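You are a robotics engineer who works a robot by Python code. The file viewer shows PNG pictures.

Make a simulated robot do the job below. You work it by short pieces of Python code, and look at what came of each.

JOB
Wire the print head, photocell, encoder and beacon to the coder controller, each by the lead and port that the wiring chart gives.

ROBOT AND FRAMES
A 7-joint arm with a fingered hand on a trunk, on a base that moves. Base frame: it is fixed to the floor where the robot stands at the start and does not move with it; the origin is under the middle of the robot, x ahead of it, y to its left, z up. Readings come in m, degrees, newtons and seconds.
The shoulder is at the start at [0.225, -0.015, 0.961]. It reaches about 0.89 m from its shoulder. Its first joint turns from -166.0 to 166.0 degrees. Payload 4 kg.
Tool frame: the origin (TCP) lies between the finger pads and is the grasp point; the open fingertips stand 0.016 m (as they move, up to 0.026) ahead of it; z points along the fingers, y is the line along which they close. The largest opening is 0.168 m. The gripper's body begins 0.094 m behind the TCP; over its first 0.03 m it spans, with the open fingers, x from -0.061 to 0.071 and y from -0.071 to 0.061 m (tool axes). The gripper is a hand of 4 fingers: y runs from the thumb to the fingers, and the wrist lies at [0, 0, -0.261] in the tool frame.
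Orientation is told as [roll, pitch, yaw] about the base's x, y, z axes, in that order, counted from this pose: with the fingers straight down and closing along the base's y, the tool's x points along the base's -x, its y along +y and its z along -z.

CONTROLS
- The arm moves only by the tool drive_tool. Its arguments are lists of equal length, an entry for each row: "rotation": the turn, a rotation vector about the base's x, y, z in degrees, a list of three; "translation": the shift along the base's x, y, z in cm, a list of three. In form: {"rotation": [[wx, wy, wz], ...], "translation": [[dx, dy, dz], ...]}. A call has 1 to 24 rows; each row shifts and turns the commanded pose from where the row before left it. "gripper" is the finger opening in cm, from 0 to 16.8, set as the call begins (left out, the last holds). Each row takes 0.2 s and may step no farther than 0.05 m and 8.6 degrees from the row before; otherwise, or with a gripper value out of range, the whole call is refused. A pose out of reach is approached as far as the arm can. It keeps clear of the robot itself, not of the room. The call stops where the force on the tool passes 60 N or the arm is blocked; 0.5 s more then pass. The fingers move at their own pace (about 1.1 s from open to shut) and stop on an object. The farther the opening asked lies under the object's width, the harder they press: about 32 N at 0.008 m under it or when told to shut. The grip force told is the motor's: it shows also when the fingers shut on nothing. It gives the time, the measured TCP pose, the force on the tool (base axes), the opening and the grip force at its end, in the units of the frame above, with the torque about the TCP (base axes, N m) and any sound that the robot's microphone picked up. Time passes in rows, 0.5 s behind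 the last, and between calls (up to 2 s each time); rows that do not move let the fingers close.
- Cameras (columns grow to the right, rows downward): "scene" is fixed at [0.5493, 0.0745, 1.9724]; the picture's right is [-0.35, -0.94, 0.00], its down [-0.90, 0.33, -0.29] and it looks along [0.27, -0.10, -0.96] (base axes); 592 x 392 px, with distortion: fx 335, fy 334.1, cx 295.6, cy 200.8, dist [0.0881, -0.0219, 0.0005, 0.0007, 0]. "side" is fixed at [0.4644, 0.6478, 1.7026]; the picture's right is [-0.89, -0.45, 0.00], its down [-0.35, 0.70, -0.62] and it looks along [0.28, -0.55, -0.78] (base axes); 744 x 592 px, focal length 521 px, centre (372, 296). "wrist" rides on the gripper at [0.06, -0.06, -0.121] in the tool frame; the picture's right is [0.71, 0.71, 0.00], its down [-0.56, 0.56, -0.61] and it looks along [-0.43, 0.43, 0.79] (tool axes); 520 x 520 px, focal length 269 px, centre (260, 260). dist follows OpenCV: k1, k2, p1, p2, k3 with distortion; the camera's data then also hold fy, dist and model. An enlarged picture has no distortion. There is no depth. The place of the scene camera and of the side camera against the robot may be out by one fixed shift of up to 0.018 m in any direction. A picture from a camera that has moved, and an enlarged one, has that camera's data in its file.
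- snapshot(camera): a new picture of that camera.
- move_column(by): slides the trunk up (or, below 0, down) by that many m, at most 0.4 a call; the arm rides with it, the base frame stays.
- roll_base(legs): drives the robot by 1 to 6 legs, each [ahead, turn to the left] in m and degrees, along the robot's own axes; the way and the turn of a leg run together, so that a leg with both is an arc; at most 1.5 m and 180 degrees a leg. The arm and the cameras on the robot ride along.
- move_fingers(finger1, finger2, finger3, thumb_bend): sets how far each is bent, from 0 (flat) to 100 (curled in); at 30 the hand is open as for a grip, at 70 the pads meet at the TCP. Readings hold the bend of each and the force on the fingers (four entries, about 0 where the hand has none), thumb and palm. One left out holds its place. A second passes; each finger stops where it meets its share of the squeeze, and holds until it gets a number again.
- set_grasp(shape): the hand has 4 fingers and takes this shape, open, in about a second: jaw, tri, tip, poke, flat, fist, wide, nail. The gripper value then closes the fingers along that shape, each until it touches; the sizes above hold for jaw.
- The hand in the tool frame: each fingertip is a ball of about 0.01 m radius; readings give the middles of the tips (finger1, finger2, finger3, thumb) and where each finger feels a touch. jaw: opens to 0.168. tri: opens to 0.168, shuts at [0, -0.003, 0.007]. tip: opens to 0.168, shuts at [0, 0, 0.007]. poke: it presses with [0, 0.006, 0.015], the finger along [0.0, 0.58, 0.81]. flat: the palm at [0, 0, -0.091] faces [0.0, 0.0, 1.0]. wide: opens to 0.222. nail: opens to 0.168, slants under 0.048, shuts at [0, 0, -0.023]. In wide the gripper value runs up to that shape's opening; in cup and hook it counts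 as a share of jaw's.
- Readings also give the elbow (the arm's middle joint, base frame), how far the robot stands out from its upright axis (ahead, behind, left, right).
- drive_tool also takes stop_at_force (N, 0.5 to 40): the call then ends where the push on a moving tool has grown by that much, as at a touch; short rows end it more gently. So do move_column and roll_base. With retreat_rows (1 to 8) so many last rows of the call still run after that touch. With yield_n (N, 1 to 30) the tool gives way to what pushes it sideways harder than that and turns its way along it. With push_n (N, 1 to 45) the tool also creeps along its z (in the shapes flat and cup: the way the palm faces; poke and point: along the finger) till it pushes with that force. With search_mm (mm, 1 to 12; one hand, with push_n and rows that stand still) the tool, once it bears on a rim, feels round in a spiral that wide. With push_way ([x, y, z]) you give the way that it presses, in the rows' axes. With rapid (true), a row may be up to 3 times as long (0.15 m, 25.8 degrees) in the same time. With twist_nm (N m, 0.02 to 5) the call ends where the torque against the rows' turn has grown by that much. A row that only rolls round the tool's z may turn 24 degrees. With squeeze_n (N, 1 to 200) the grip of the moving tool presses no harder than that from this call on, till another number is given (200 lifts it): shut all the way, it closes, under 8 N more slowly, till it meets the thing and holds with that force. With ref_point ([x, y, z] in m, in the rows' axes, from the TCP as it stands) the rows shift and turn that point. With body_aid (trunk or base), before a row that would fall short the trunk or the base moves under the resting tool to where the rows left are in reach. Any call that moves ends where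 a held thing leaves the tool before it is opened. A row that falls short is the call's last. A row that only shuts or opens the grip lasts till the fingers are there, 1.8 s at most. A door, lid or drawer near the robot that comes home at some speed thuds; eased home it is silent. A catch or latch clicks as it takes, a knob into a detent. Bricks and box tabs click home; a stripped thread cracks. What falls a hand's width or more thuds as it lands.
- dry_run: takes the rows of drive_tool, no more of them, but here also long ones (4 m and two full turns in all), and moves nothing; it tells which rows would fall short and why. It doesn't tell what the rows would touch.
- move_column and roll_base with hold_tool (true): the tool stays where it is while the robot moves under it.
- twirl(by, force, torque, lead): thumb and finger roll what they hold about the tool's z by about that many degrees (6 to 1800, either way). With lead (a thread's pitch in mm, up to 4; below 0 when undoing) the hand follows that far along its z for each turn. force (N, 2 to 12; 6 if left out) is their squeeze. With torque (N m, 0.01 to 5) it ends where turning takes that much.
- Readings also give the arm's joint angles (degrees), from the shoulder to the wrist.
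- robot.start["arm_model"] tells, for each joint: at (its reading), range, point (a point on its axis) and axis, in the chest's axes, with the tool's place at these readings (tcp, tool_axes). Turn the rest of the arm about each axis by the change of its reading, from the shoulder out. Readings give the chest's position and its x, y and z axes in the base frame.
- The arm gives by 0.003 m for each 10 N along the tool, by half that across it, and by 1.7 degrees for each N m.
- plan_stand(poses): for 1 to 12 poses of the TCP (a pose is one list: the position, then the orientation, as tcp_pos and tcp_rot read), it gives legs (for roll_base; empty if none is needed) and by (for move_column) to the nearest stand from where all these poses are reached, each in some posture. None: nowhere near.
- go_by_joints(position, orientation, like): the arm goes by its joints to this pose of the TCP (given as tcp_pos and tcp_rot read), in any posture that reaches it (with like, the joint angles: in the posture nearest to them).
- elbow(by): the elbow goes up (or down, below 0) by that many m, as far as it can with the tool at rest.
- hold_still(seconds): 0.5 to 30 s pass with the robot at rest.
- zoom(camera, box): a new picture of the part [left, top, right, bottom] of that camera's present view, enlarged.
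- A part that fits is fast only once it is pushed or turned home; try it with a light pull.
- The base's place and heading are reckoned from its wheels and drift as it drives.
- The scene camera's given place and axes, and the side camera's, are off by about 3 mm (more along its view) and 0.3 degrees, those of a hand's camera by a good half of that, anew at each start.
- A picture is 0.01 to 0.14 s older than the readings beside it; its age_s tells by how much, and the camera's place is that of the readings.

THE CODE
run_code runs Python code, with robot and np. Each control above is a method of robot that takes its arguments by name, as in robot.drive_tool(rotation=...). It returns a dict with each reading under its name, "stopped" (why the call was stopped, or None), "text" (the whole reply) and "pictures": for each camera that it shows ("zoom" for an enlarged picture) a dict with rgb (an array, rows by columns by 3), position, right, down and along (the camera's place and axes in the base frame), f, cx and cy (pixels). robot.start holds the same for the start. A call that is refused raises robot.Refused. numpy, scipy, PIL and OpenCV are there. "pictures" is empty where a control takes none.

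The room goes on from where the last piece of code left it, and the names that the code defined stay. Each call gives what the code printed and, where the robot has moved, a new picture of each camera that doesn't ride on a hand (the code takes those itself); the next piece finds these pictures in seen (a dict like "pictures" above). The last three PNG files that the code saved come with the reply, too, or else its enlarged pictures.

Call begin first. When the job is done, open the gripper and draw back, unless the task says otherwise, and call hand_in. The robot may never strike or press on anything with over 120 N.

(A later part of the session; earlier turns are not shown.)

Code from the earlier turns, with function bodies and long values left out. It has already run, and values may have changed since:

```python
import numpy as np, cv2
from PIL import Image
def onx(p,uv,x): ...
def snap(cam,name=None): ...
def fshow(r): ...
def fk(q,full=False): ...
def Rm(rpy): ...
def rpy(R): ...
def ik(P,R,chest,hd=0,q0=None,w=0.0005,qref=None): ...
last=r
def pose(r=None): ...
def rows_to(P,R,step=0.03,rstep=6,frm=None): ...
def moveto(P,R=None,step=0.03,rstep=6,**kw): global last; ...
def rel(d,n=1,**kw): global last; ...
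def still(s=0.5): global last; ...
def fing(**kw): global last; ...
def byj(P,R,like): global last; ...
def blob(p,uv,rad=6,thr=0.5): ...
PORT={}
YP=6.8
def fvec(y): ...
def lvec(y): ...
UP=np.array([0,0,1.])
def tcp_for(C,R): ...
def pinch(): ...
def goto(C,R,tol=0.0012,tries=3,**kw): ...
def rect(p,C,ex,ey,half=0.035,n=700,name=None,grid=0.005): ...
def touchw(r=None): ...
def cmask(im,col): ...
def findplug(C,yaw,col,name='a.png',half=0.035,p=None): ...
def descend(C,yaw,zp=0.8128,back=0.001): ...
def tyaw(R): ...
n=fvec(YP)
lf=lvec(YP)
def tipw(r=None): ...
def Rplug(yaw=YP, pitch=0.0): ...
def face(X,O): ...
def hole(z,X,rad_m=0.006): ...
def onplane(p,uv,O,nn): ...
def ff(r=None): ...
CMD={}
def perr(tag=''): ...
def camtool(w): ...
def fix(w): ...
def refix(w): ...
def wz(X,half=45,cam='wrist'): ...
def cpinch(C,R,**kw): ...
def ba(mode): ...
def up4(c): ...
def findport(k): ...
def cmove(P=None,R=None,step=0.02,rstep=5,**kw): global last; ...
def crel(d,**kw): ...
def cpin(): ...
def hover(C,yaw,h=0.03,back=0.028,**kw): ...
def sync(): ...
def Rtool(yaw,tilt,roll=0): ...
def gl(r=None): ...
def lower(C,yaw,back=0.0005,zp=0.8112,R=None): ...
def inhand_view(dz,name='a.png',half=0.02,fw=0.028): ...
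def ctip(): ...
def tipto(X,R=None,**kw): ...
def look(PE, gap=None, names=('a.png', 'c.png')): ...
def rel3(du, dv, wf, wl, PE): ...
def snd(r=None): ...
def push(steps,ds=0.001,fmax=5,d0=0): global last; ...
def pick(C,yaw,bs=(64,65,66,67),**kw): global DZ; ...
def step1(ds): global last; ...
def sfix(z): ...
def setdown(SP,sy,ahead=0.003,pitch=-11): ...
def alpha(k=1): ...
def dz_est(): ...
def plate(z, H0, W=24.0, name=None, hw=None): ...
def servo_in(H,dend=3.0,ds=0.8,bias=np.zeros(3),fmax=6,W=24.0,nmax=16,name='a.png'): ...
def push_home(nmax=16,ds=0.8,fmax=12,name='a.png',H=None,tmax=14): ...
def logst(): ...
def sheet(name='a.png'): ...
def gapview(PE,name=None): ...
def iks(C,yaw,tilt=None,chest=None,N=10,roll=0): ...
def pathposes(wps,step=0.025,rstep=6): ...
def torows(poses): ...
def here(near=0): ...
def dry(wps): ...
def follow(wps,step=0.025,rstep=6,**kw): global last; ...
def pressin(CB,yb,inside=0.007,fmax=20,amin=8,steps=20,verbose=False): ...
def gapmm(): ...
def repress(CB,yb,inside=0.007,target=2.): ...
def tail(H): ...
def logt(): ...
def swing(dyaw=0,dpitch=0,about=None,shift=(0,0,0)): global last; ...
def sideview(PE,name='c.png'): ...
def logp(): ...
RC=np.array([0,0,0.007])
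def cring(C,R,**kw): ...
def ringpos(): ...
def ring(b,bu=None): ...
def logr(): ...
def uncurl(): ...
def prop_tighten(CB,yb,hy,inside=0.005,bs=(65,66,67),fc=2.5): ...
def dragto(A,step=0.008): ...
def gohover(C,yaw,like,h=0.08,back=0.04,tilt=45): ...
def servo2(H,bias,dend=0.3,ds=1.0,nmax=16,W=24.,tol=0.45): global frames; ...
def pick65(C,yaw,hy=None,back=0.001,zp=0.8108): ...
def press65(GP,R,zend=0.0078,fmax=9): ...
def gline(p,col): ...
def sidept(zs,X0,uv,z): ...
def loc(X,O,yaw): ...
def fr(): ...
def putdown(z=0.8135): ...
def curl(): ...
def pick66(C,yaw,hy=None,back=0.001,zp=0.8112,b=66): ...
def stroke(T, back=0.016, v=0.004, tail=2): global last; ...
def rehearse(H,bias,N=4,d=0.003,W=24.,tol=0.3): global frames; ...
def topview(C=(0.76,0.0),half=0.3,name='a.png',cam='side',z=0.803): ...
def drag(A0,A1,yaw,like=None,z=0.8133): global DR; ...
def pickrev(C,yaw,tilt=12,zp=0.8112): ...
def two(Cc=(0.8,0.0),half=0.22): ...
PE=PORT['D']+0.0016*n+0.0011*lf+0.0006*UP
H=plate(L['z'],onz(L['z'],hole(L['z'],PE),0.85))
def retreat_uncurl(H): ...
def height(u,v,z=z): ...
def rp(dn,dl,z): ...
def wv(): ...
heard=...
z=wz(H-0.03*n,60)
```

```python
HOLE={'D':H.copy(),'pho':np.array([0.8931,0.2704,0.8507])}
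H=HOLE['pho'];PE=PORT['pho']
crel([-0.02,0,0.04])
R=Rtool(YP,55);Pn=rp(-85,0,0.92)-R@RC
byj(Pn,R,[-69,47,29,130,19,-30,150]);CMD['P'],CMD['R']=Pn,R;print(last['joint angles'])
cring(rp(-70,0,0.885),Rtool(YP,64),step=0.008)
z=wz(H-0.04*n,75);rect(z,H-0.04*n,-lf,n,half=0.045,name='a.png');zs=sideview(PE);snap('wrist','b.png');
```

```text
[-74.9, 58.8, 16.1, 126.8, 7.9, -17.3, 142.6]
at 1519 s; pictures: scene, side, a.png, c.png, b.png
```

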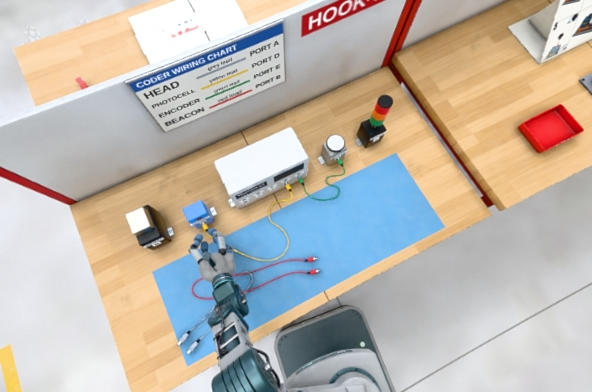

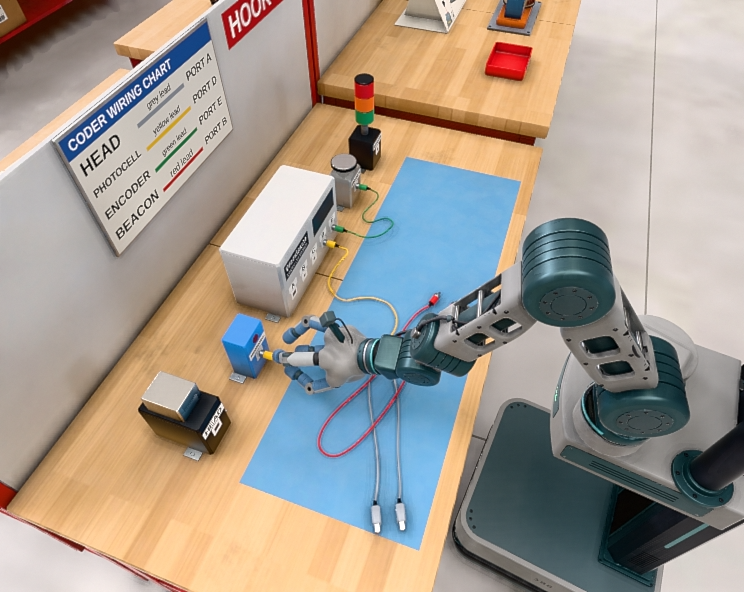

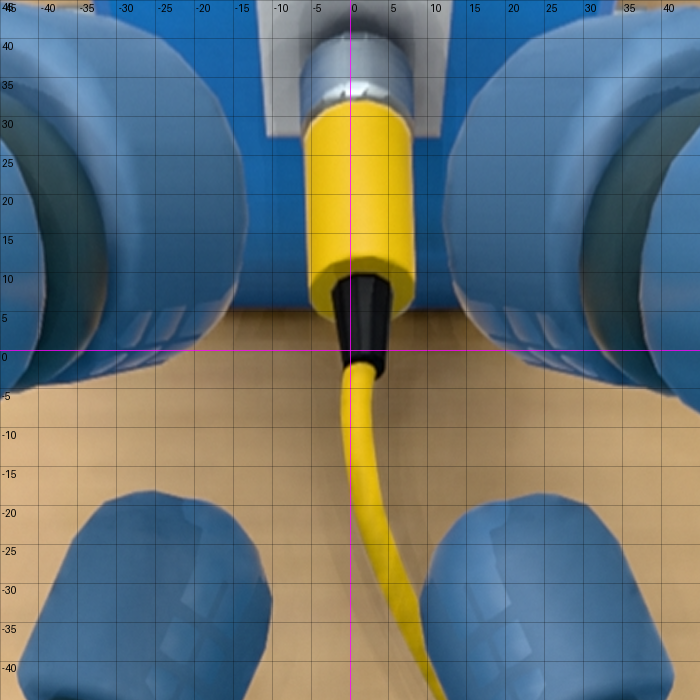

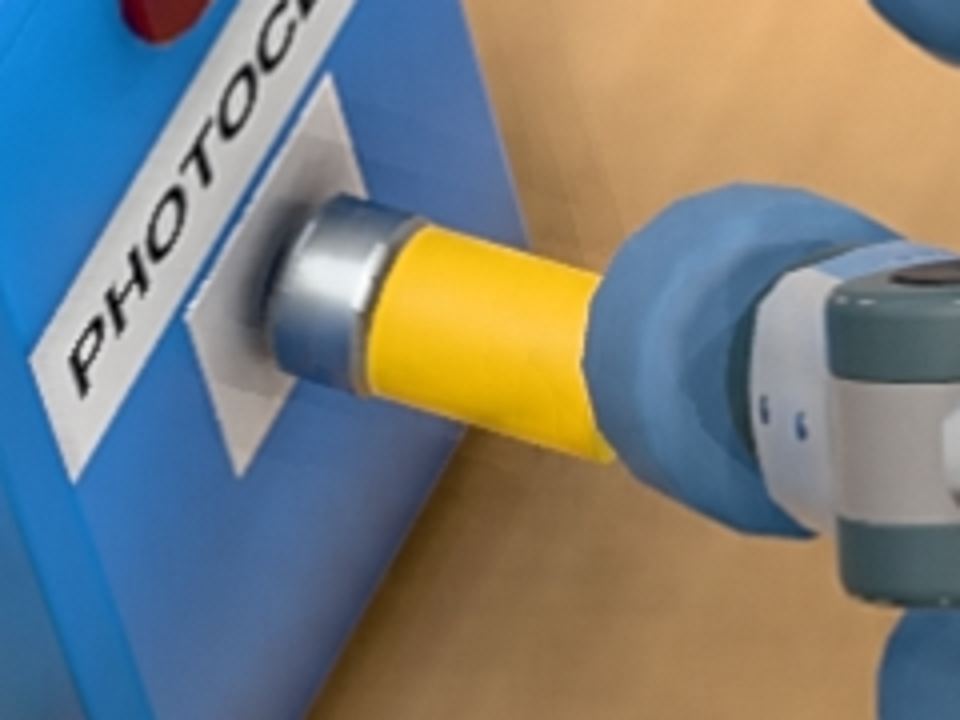

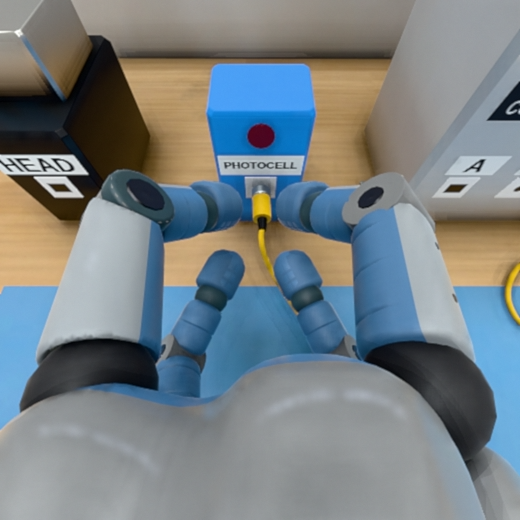

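```python
cring(rp(-44,-1,0.866),Rtool(YP,66),step=0.006);cring(rp(-43,-1,0.848),Rtool(YP,69),step=0.004);print(ff())
ring(66);ring(67,66)
cring(rp(-42,-0.9,0.850),Rtool(YP,78),step=0.002,rstep=2);print(last['joint angles'])
frames=[];ring(68);logr()
step1(0.002*n+0.0004*UP);logr()
ring(70)
for i in range(14):
    step1(0.001*n);F=logr()
    if abs(F[0])>15: break
sheet()
```

```text
[-0.2 -0.6 -0.7]
[66.0, 66.0, 66.0, 66.0] [0.0, 0.1, 0.0, 0.0, 0.0, 0.1] [ 0.4 -0.1  0. ]
[66.0, 67.0, 67.0, 66.0] [0.0, 0.0, 0.0, 0.0, 0.0, 0.1] [ 0.3 -0.2 -0.4]
[-82.7, 65.7, 52.0, 114.8, 21.9, -63.1, 156.9]
[68.0, 68.0, 68.0, 68.0] [0.0, 0.0, 0.0, 0.0, 0.0, 0.0] [-0.2  0.1 -0.1]
ring [-42.   -0.9  -0.7] F [-0.2  0.1 -0.1] fing [0.0, 0.0, 0.0] 0.0 [68.0, 68.0, 68.0, 68.0] []
ring [-40.   -0.9  -0.3] F [ 0.  -0.4 -0.1] fing [0.0, 0.1, 0.0] 0.0 [68.0, 68.0, 68.0, 68.0] []
[70.0, 69.0, 68.0, 70.0] [2.9, 1.0, 0.8, 0.0, 1.6, 0.1] [-0.9  0.1  0.2]
ring [-39.   -0.9  -0.3] F [-3.1  0.5 -0.1] fing [3.1, 2.7, 1.6] 3.4 [70.0, 69.0, 69.0, 70.0] []
ring [-38.   -0.9  -0.3] F [-4.8  0.   0.1] fing [3.4, 3.1, 1.7] 3.6 [70.0, 69.0, 69.0, 70.0] []
ring [-37.   -0.9  -0.3] F [-6.6 -0.1  0. ] fing [3.5, 3.4, 1.9] 3.8 [70.0, 69.0, 69.0, 70.0] []
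ring [-36.   -0.9  -0.3] F [-8.9 -0.5 -0.1] fing [3.8, 4.0, 2.1] 4.0 [70.0, 69.0, 69.0, 70.0] []
ring [-35.   -0.9  -0.3] F [-9.  -0.3 -0.1] fing [2.7, 4.4, 1.1] 3.3 [69.0, 69.0, 69.0, 71.0] []
ring [-34.   -0.9  -0.3] F [-9.1  0.3  0.9] fing [2.0, 3.8, 3.3] 5.0 [70.0, 69.0, 69.0, 70.0] []
ring [-33.   -0.9  -0.3] F [-9.9  0.2  2. ] fing [2.7, 4.3, 1.0] 9.8 [70.0, 69.0, 68.0, 70.0] []
ring [-32.   -0.9  -0.3] F [-10.6   0.8   2.5] fing [8.0, 3.7, 1.6] 7.7 [70.0, 69.0, 68.0, 70.0] []
ring [-31.   -0.9  -0.3] F [-10.4   1.5   2.3] fing [1.0, 4.6, 4.1] 11.7 [69.0, 69.0, 69.0, 71.0] []
ring [-30.   -0.9  -0.3] F [-12.8   0.8   3.7] fing [8.4, 5.1, 3.1] 15.0 [70.0, 69.0, 69.0, 70.0] []
ring [-29.   -0.9  -0.3] F [-14.5   1.1   2.6] fing [1.5, 4.7, 6.1] 10.2 [69.0, 69.0, 69.0, 69.0] []
ring [-28.   -0.9  -0.3] F [-17.6   1.2   3.8] fing [4.9, 4.5, 0.6] 18.9 [69.0, 69.0, 68.0, 70.0] []
at 1541 s; pictures: scene, side, a.png
```

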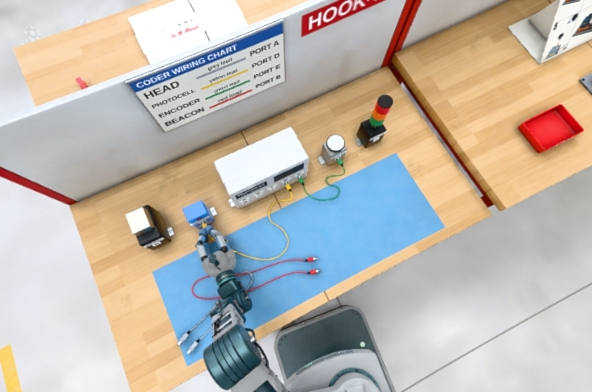

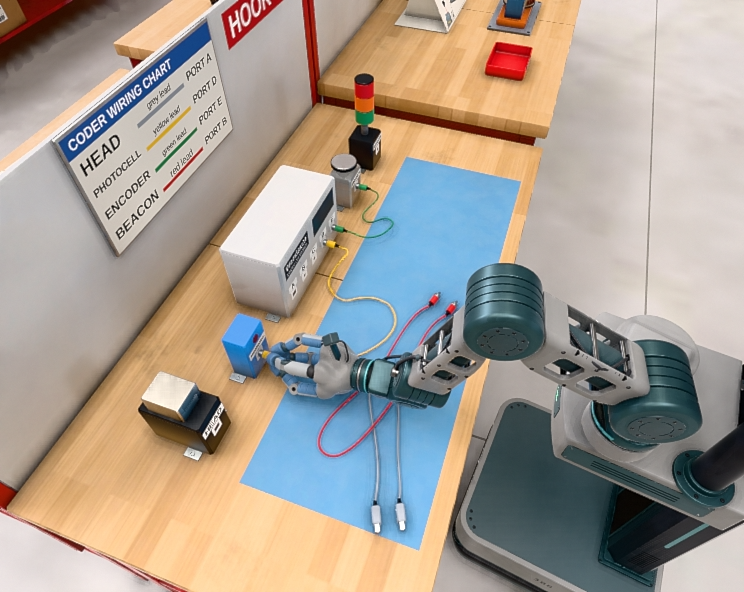

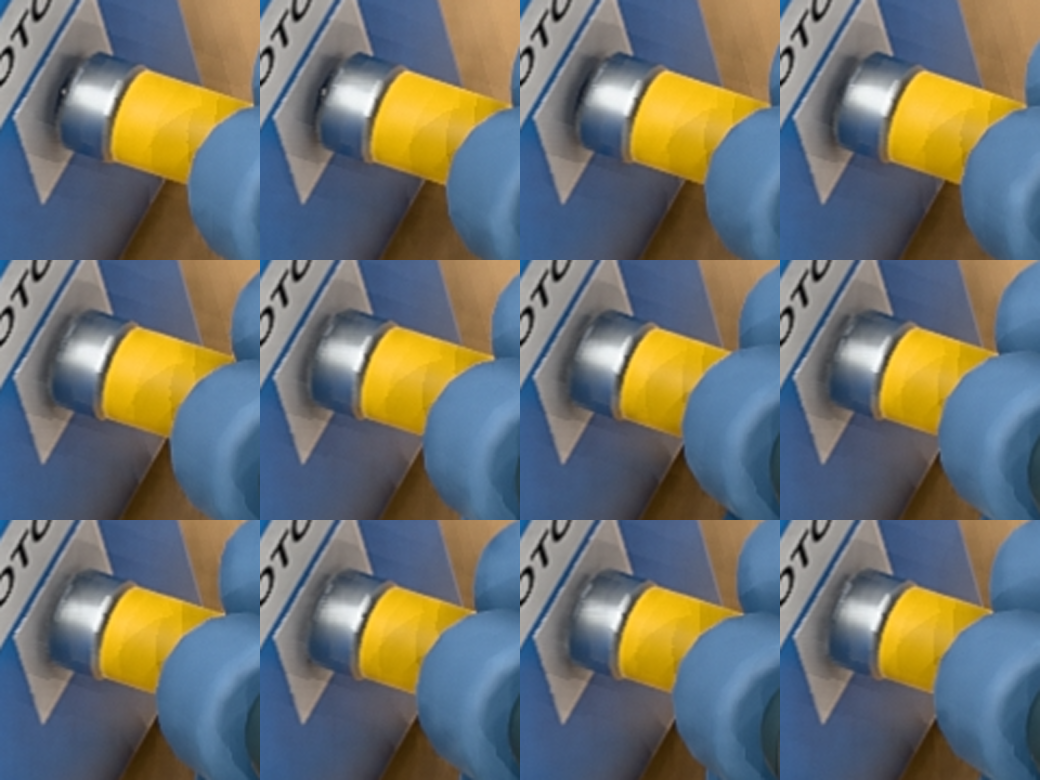

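```python
step1(-0.006*n);ring(66)
cring(rp(-45,-0.7,0.852),Rtool(YP,68),step=0.004,rstep=3);ring(62)
cring(rp(-50,-1,0.886),Rtool(YP,62),step=0.006);print(ff())
zs=sideview(PE)
cring(rp(-90,0,0.95),Rtool(YP,45),step=0.012)
curl()
X=np.array([0.66,0.22,0.803])
gohover(X,20,[-60,50,20,120,0,20,110],h=0.10,back=0.07,tilt=20)
p=fix(snap('wrist','b.png'))
z=wz(X,130);Image.fromarray(z['rgb']).save('a.png')
```

```text
[66.0, 66.0, 66.0, 66.0] [0.0, 0.1, 0.0, 0.0, 0.0, 0.1] [-1.2  0.4  0.5]
[62.0, 62.0, 62.0, 62.0] [0.0, 0.0, 0.0, 0.1, 0.0, 0.0] [-0.1  0.2 -0. ]
[ 0.2 -0.   0.4]
[62.0, 100.0, 88.0, 62.0] [[0.3, -24.9, -55.5], [17.6, 0.4, -25.2]]
[-78.9, 82.7, -14.4, 143.2, -9.6, 32.3, 117.4] None
at 1555 s; pictures: scene, side, c.png, b.png, a.png
```

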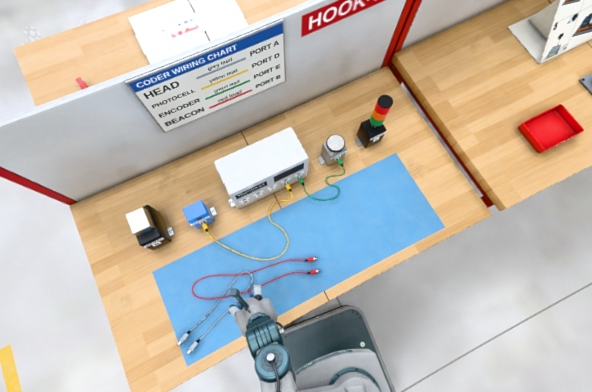

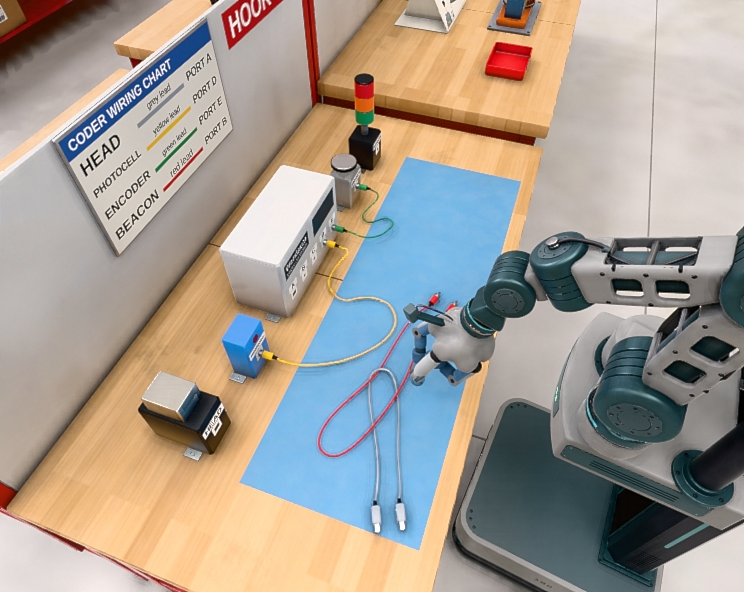

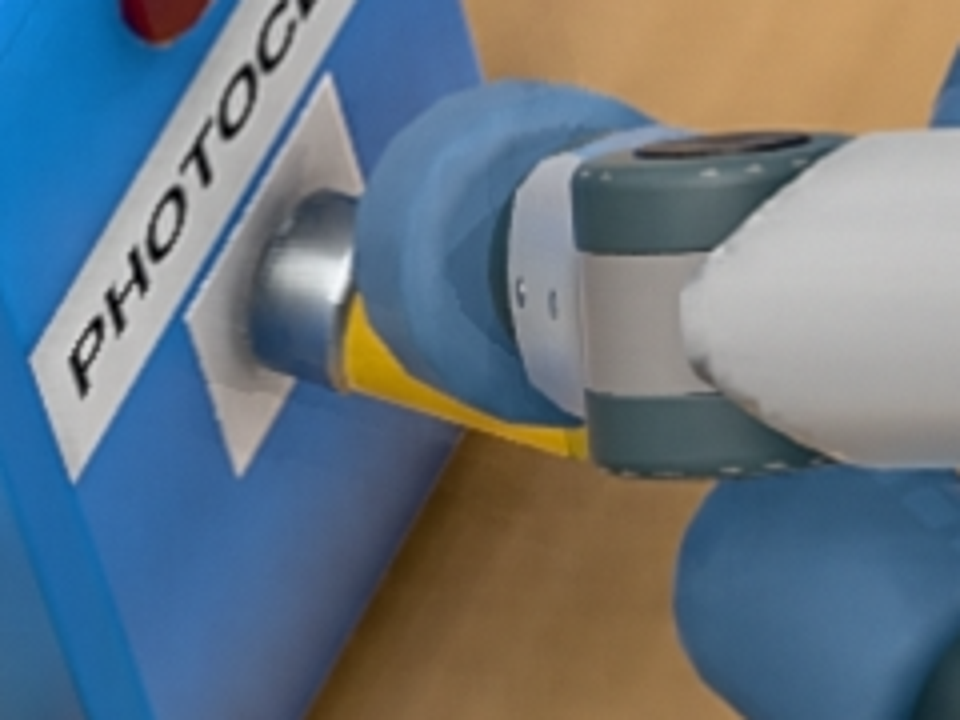

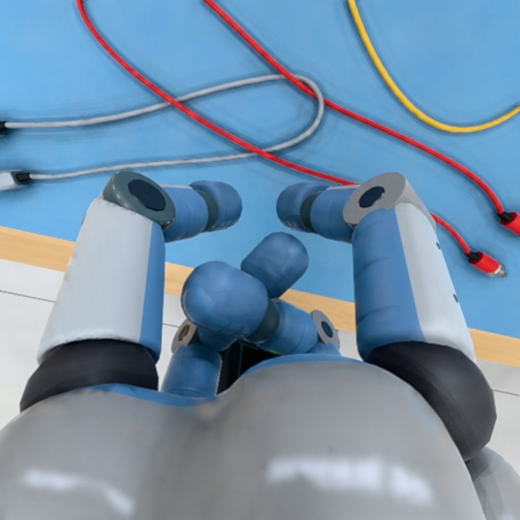

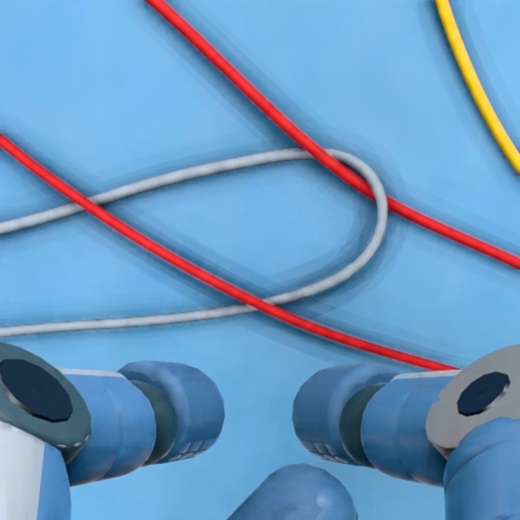

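```python
G=np.array([0.553,0.42,0.809])
gohover(G,120,[-52,41,43,114,-50,29,50],h=0.06,back=0.035,tilt=45)
p=fix(snap('wrist','b.png'))
z=wz(G,75);rect(z,G,-lvec(120),fvec(120),half=0.05,name='a.png')
zs=wz(G,49,'side');Image.fromarray(zs['rgb']).save('c.png')
```

```text
[-56.4, 53.1, 31.3, 116.3, -55.9, 40.4, 53.2] None
at 1557 s; pictures: scene, side, b.png, a.png, c.png
```

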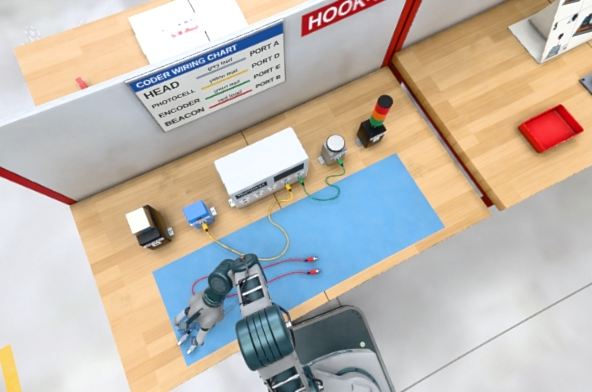

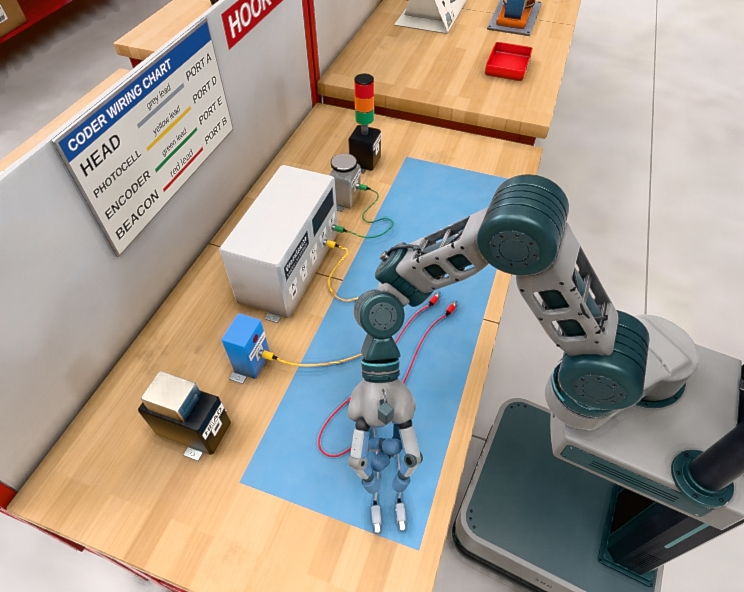

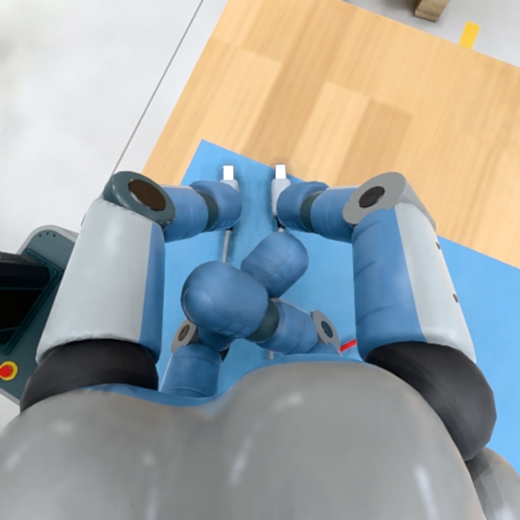

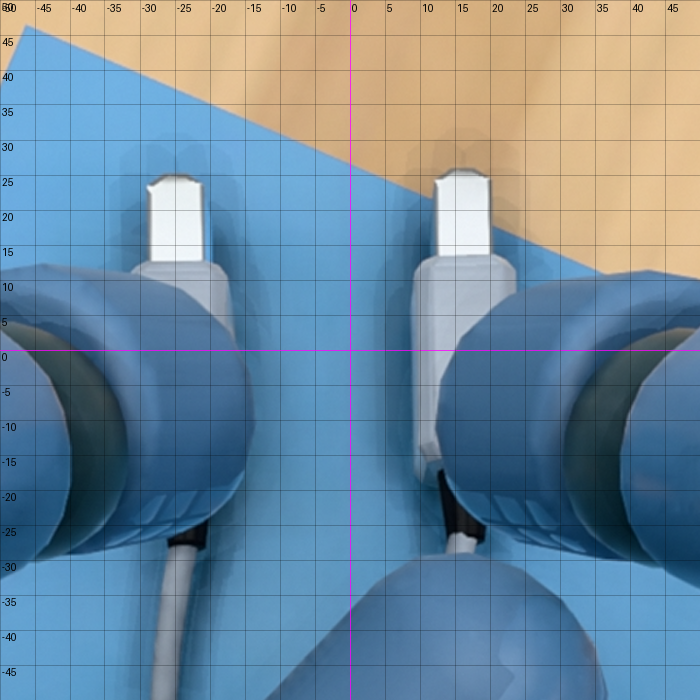

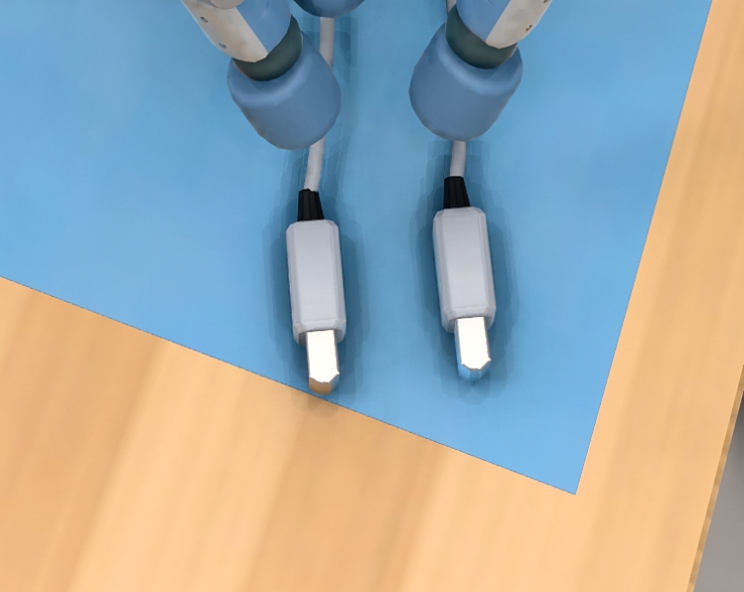

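```python
print(last['chest position'],robot.start['chest position'] if 'chest position' in robot.start else None)
for cz in (1.04,1.15,1.25):
    print('chest',cz)
    for P_,y_,t_ in [((0.615,-0.025),83,45),((0.62,0.12),83,45),((0.63,0.25),83,45),((0.655,0.40),83,45),((0.615,-0.025),83,25),((0.62,0.12),83,25),((0.63,0.25),83,25)]:
        print(P_,t_,[q.astype(int).tolist() for q in iks(np.array([P_[0],P_[1],0.812]),y_,t_,chest=[0.188,0,cz],N=6)][:2])
```

```text
[0.1877, -0.0, 1.0375] [-0.0004, -0.0003, 1.0407]
chest 1.04
(0.615, -0.025) 45 [[-17, 81, 38, 120, -42, 55, 15], [87, -68, 41, 116, -50, 25, 54]]
(0.62, 0.12) 45 [[-46, 97, 36, 126, -45, 43, 26], [80, -86, 38, 119, -44, 7, 70]]
(0.63, 0.25) 45 [[-66, 96, 37, 125, -48, 29, 43], [59, -87, 37, 119, -36, -5, 86]]
(0.655, 0.4) 45 [[-74, 76, 40, 116, -46, 13, 66], [25, -69, 39, 113, -27, -9, 101]]
(0.615, -0.025) 25 [[-37, 91, 26, 121, -26, 50, 15], [86, -82, 27, 119, -29, 29, 64]]
(0.62, 0.12) 25 [[-63, 98, 24, 124, -29, 41, 35], [69, -91, 25, 121, -23, 20, 84]]
(0.63, 0.25) 25 [[-77, 90, 26, 121, -30, 32, 56], [44, -84, 27, 118, -17, 16, 100]]
chest 1.15
(0.615, -0.025) 45 [[-12, 74, 58, 115, -33, 42, 4], [80, -59, 60, 113, -45, 14, 41]]
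(0.62, 0.12) 45 [[-40, 89, 57, 121, -37, 30, 14], [72, -77, 59, 116, -44, -5, 57]]
(0.63, 0.25) 45 [[-57, 85, 58, 122, -43, 15, 29], [50, -77, 58, 116, -38, -19, 75]]
(0.655, 0.4) 45 [[-66, 66, 60, 113, -45, 0, 55], [19, -62, 59, 108, -30, -22, 92]]
(0.615, -0.025) 25 [[-34, 87, 45, 119, -20, 33, 7], [82, -79, 46, 117, -26, 13, 56]]
(0.62, 0.12) 25 [[-60, 94, 44, 122, -24, 24, 26], [65, -87, 45, 120, -22, 3, 77]]
(0.63, 0.25) 25 [[-74, 85, 45, 119, -26, 16, 47], [40, -81, 46, 117, -17, -1, 95]]
chest 1.25
(0.615, -0.025) 45 [[3, 55, 78, 107, -30, 29, 0], [59, -30, 80, 108, -42, 9, 24]]
(0.62, 0.12) 45 [[-24, 71, 79, 114, -35, 17, 7], [59, -61, 81, 107, -46, -12, 46]]
(0.63, 0.25) 45 [[-43, 70, 80, 113, -42, 4, 22], [41, -65, 80, 105, -42, -25, 65]]
(0.655, 0.4) 45 [[-49, 44, 80, 104, -45, -12, 50], [10, -49, 79, 97, -34, -28, 83]]
(0.615, -0.025) 25 [[-22, 74, 64, 115, -18, 18, 3], [71, -66, 65, 113, -25, 0, 48]]
(0.62, 0.12) 25 [[-48, 81, 64, 118, -22, 8, 20], [54, -75, 65, 116, -22, -12, 70]]
(0.63, 0.25) 25 [[-62, 73, 65, 115, -25, 1, 42], [30, -69, 65, 112, -18, -15, 89]]
at 1557 s; pictures: none, as the robot has not moved
```

```python
crel([0,0,0.05])
C=np.array([0.613,-0.026,0.807])
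gohover(C,86,[-17,81,38,120,-42,55,15],h=0.08,back=0.04)
hover(C,86,h=0.04,back=0.024,step=0.012)
C,yaw=findplug(C,86,'r');print(C,yaw,last['joint angles'])
snap('wrist','b.png');topview((0.66,0.1),0.2,name='c.png');
```

```text
[-2.3, 69.3, 25.6, 119.8, -55.7, 66.9, 28.0] None
width 0.0138 len 0.0209 off [0.0022 0.006 ] dyaw -4.8
[ 0.6157 -0.0202  0.807 ] 81.25 [-7.0, 72.0, 31.6, 121.6, -44.5, 60.5, 16.8]
at 1561 s; pictures: scene, side, a.png, b.png, c.png
```

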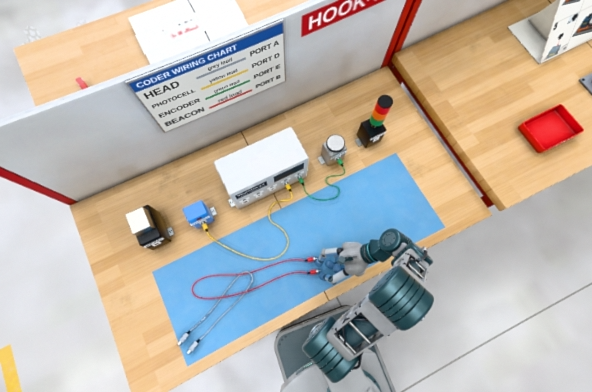

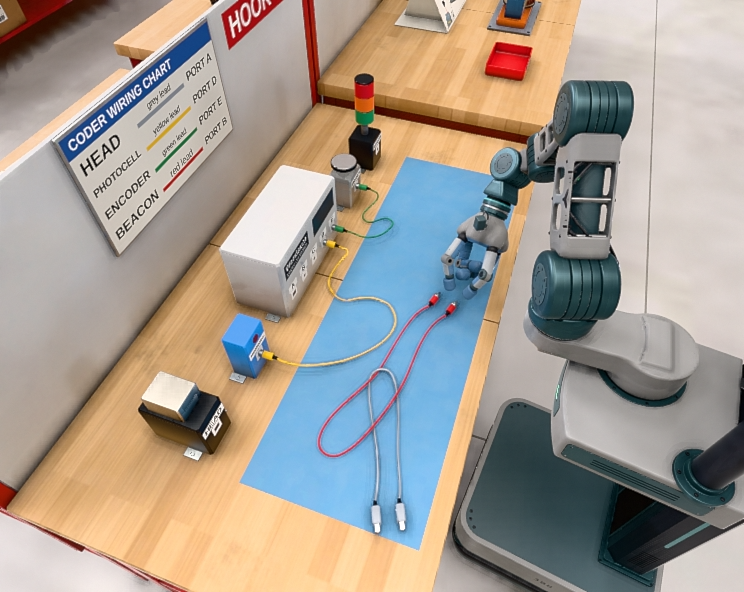

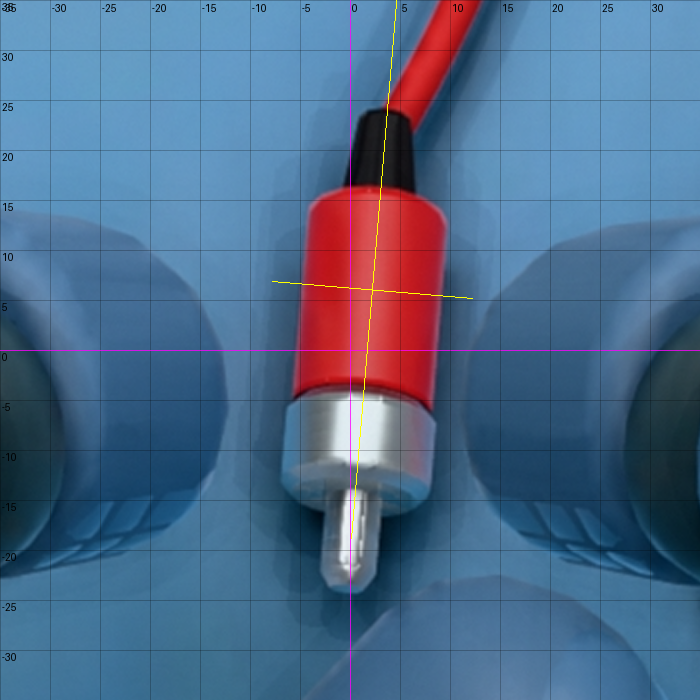

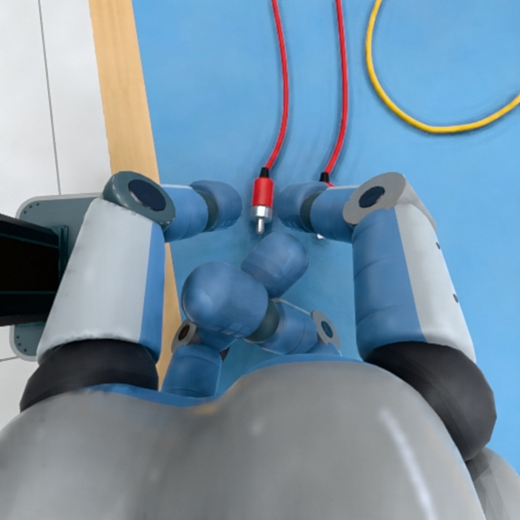

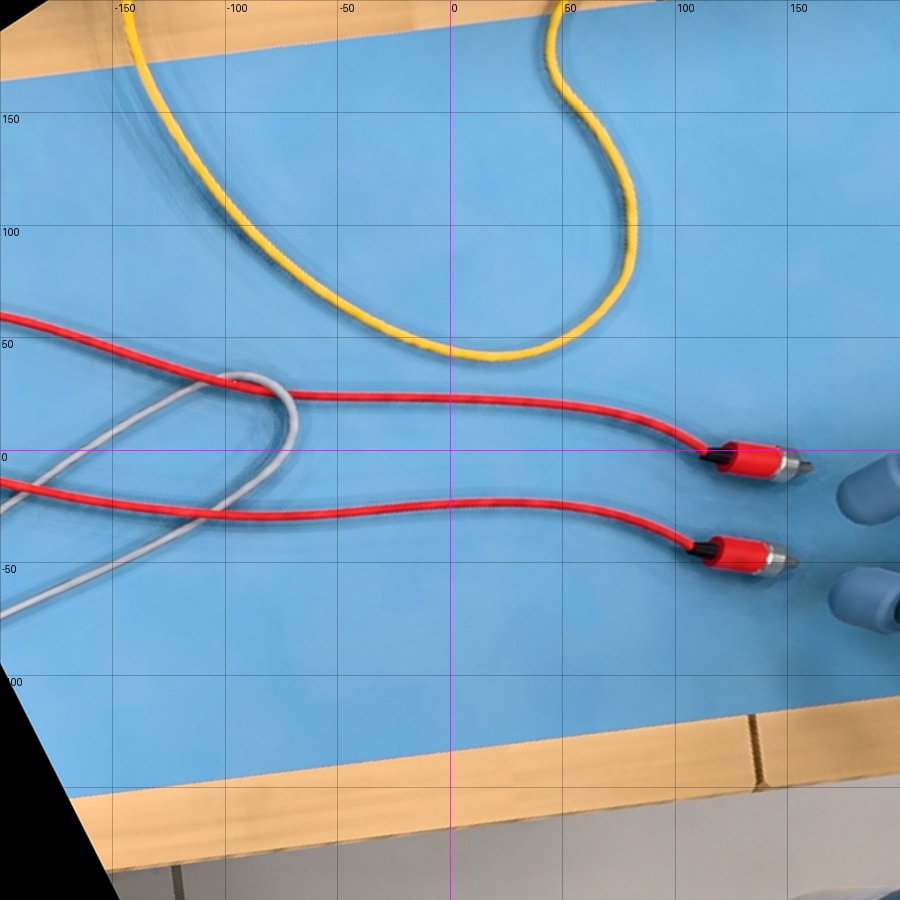

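```python
R=Rtool(yaw,45);f_=fvec(yaw)
G0=np.array([C[0],C[1],0.812])
cpinch(G0-0.045*f_+[0,0,0.02],R,step=0.008);cpinch(G0-0.045*f_,R,step=0.004);gl()
frames=[]
for d in (-0.025,-0.012,0.0,0.008):
    cpinch(G0+d*f_,R,step=0.004);gl();frames.append(cv2.resize(snap('wrist')['rgb'][100:360,180:440],(260,260)))
    if np.linalg.norm(ff())>5: break
cpinch(G0-0.022*f_+[0,0,0.03],R,step=0.006);cmove()
sheet('b.png');C,yaw=findplug(C,yaw,'r');print(C,yaw);topview((0.66,0.1),0.2,name='c.png');
```

```text
bend [62.0, 62.0] f1 [26.2  7.5] th [-27.1   7.2] F [0.0, 0.0, 0.0, 0.1, 0.0, 0.1] zw 0.8141 0.8151 W [-0.1  0.4 -0.7]
bend [62.0, 62.0] f1 [26.2  7.5] th [-27.1   7.2] F [0.0, 0.0, 0.0, 0.0, 0.1, 0.0] zw 0.8148 0.8158 W [0.8 0.2 0.1]
bend [62.0, 62.0] f1 [26.2  7.5] th [-27.1   7.2] F [0.1, 0.0, 0.0, 0.0, 0.0, 0.0] zw 0.8153 0.8163 W [-0.3  0.3 -0.5]
bend [62.0, 62.0] f1 [26.2  7.5] th [-27.1   7.2] F [0.0, 0.1, 0.1, 0.0, 0.1, 0.0] zw 0.8149 0.8159 W [0.3 1.3 0. ]
bend [62.0, 62.0] f1 [26.2  7.5] th [-27.1   7.2] F [0.0, 0.0, 0.0, 0.1, 0.0, 0.1] zw 0.8141 0.8153 W [-0.   0.1  0.5]
width 0.0134 len 0.0207 off [-0.0032 -0.0021] dyaw 0.0
[ 0.6121 -0.0217  0.807 ] 81.25
at 1571 s; pictures: scene, side, b.png, a.png, c.png
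```

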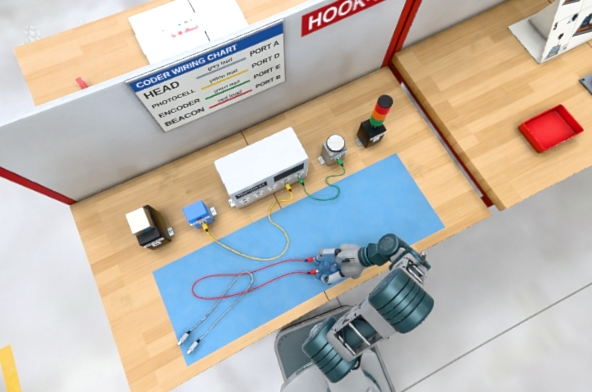

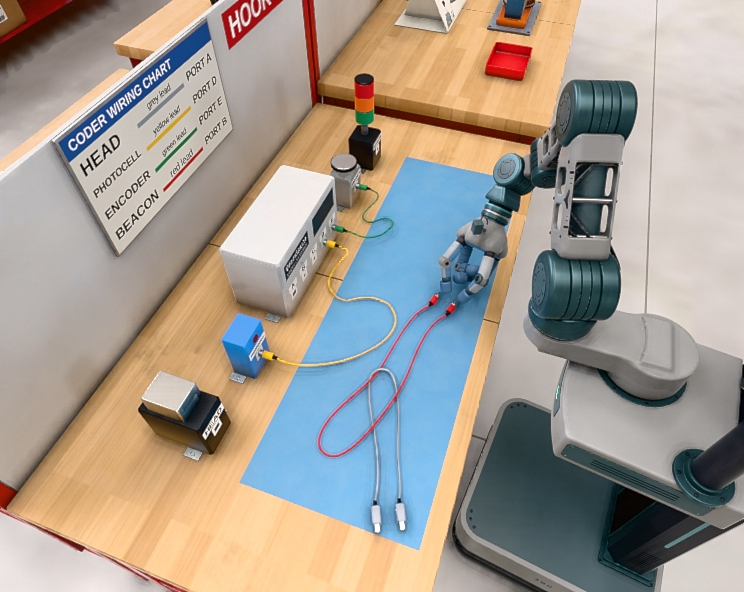

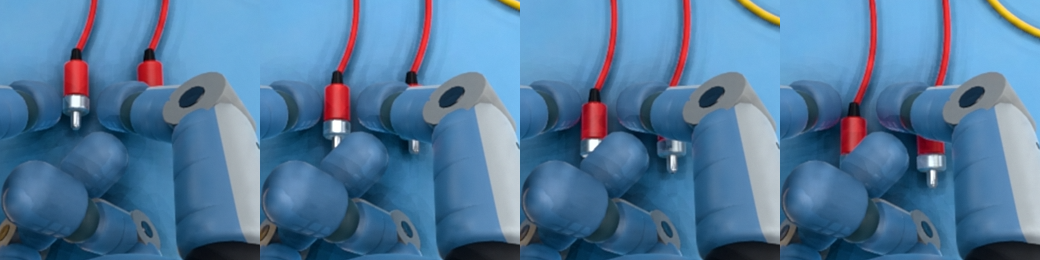

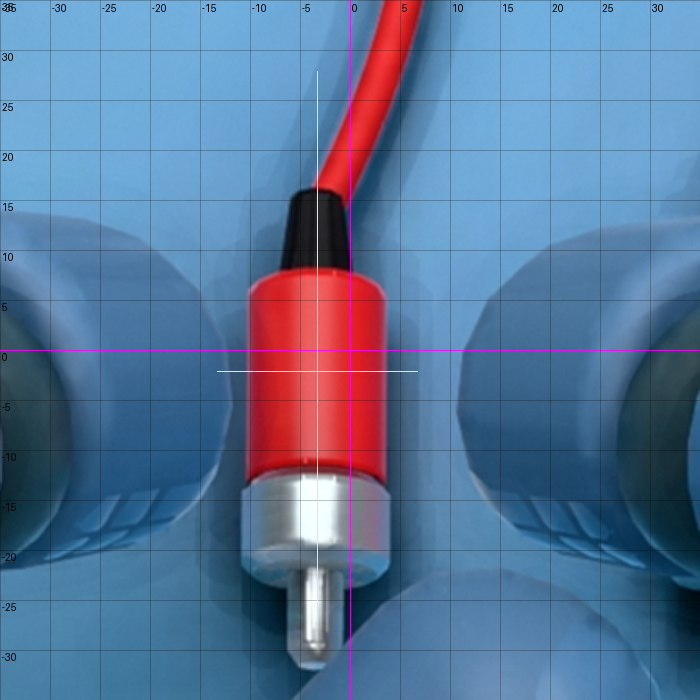

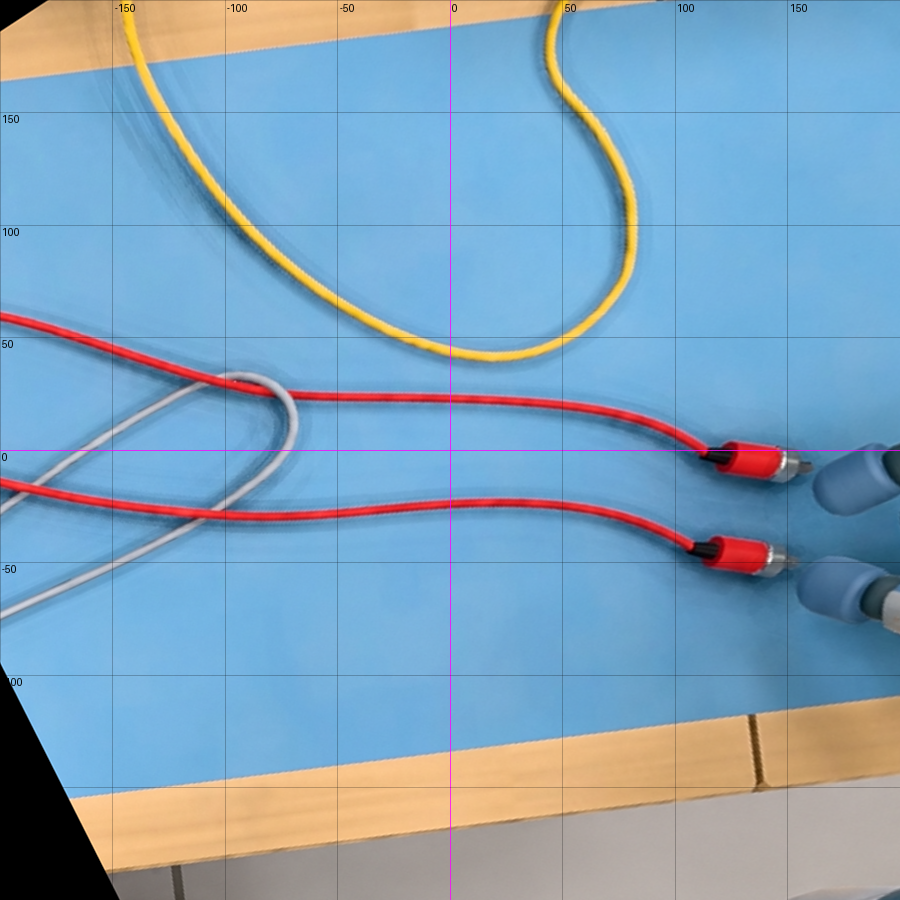

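```python
pick65(C,yaw,back=0.0)
snap('wrist','b.png')
ok=follow([here(80),(np.array([0.615,0.01,0.826]),83,45),(np.array([0.62,0.10,0.828]),85,45)],step=0.008,rstep=2.5);gl()
topview((0.68,0.28),0.35,name='a.png');snap('wrist','c.png');
```

```text
offset [0.  0.2 0.9] [0.9 0.5 1. ]
bend [62.0, 62.0] f1 [26.2  7.5] th [-27.1   7.2] F [0.0, 0.0, 0.0, 0.0, 0.0, 0.0] zw 0.8127 0.8137 W [ 0.5 -0.2 -0. ]
bend [64.0, 65.0] f1 [22.8  6.8] th [-22.2   7.5] F [0.1, 0.0, 0.0, 0.0, 0.1, 0.0] zw 0.8121 0.8110 W [ 0.4 -0.5  0.5]
bend [65.0, 65.0] f1 [20.   7.1] th [-20.1   5.3] F [3.9, 0.1, 0.0, 0.0, 2.8, 0.0] zw 0.8103 0.8119 | t0 [ 0.5  7.7 -1.8] | t3 [ 0.2 -8.1 -3. ] W [ 0.4 -0.8  1.3]
bend [65.0, 64.0] f1 [18.8  6.3] th [-20.1   5.3] F [3.6, 0.0, 0.0, 0.0, 3.6, 0.1] zw 0.8172 0.8184 | t0 [ 0.4  6.4 -3.4] | t3 [ 0.9 -7.  -3. ] W [0.1 0.3 0.6]
[-23.7, 73.3, 27.5, 137.5, -42.1, 41.8, 21.5]
bend [65.0, 64.0] f1 [18.9  6.3] th [-20.1   5.3] F [3.6, 0.0, 0.0, 0.1, 3.5, 0.0] zw 0.8286 0.8299 | t0 [ 0.6  6.7 -2.3] | t3 [ 0.  -7.6 -3.3] W [-0.6 -0.3 -0.3]
at 1584 s; pictures: scene, side, b.png, a.png, c.png
```

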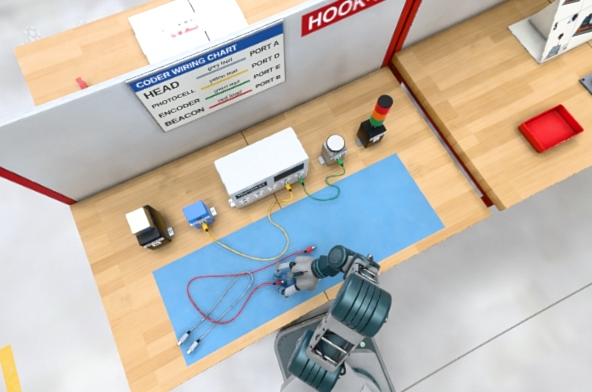

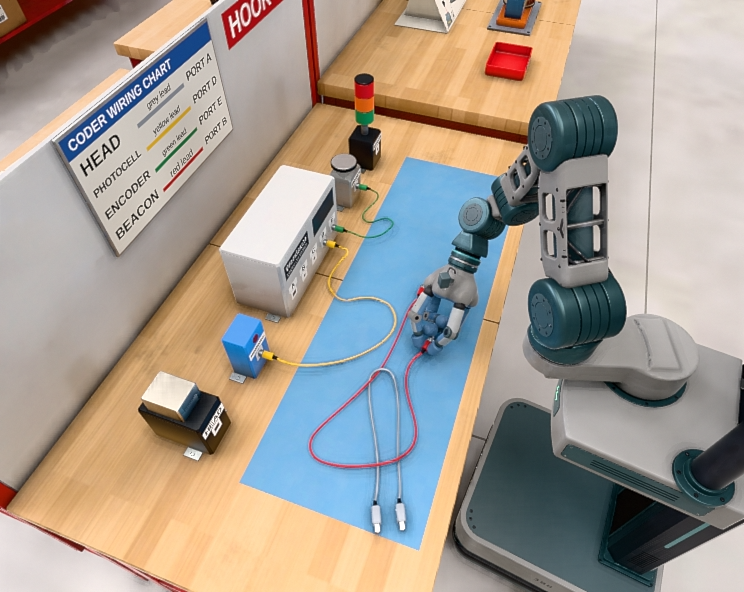

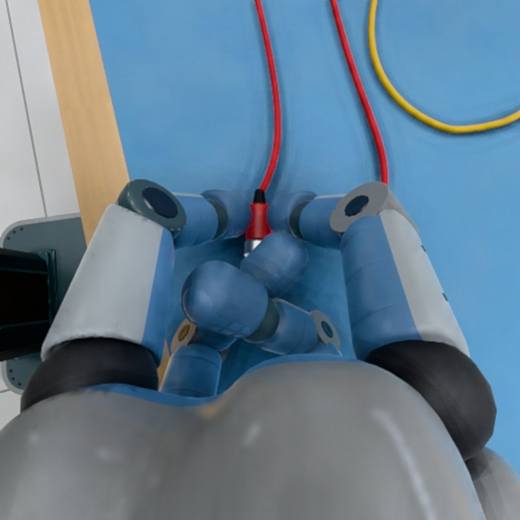

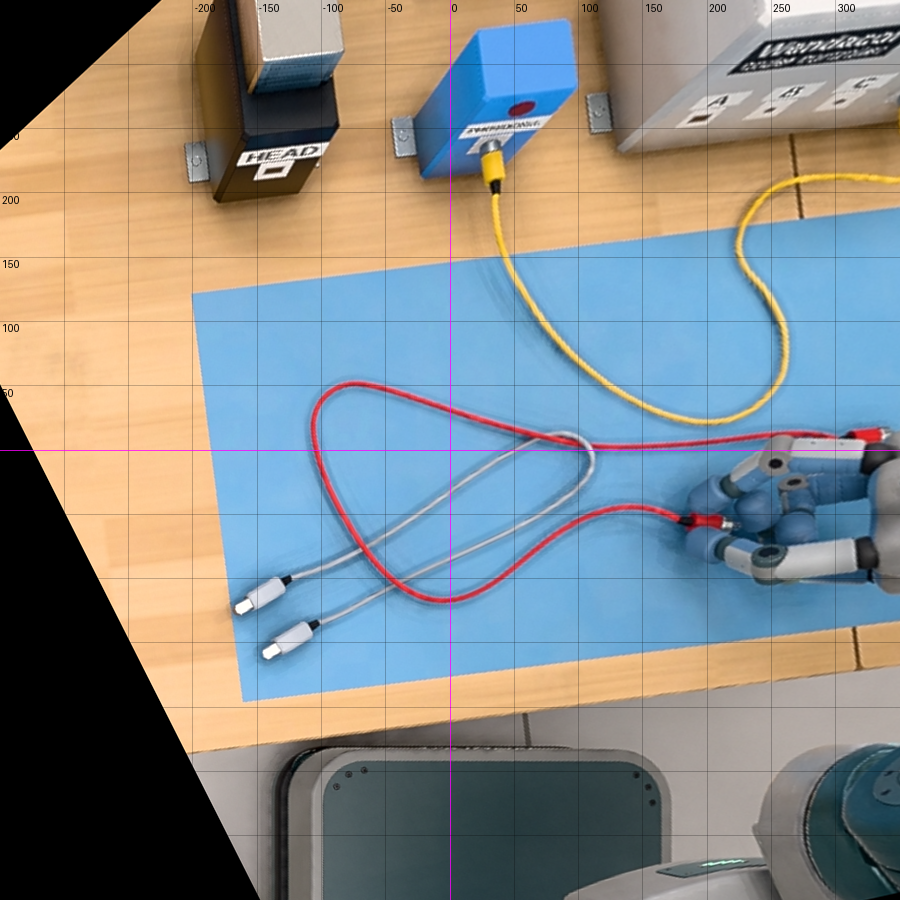

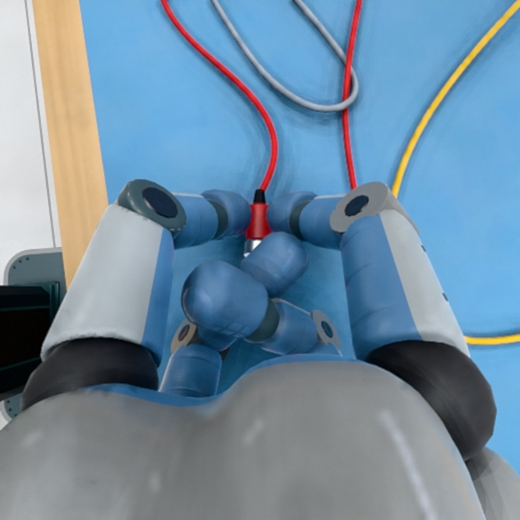

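```python
ok=follow([here(80),(np.array([0.66,0.14,0.85]),70,45),(np.array([0.70,0.185,0.865]),60,45)],step=0.008,rstep=2.5);gl()
topview((0.68,0.32),0.3,name='a.png');topview((0.68,0.32),0.3,name='b.png',cam='scene');snap('wrist','c.png');
```

```text
[-42.5, 78.3, 16.6, 140.4, -48.5, 20.0, 57.7]
bend [65.0, 64.0] f1 [18.9  6.3] th [-20.1   5.3] F [3.3, 0.0, 0.0, 0.0, 3.2, 0.0] zw 0.8660 0.8673 | t0 [ 0.5  7.4 -2.5] | t3 [-0.3 -7.5 -3.5] W [-0.2 -0.8  0.9]
at 1587 s; pictures: scene, side, a.png, b.png, c.png
```

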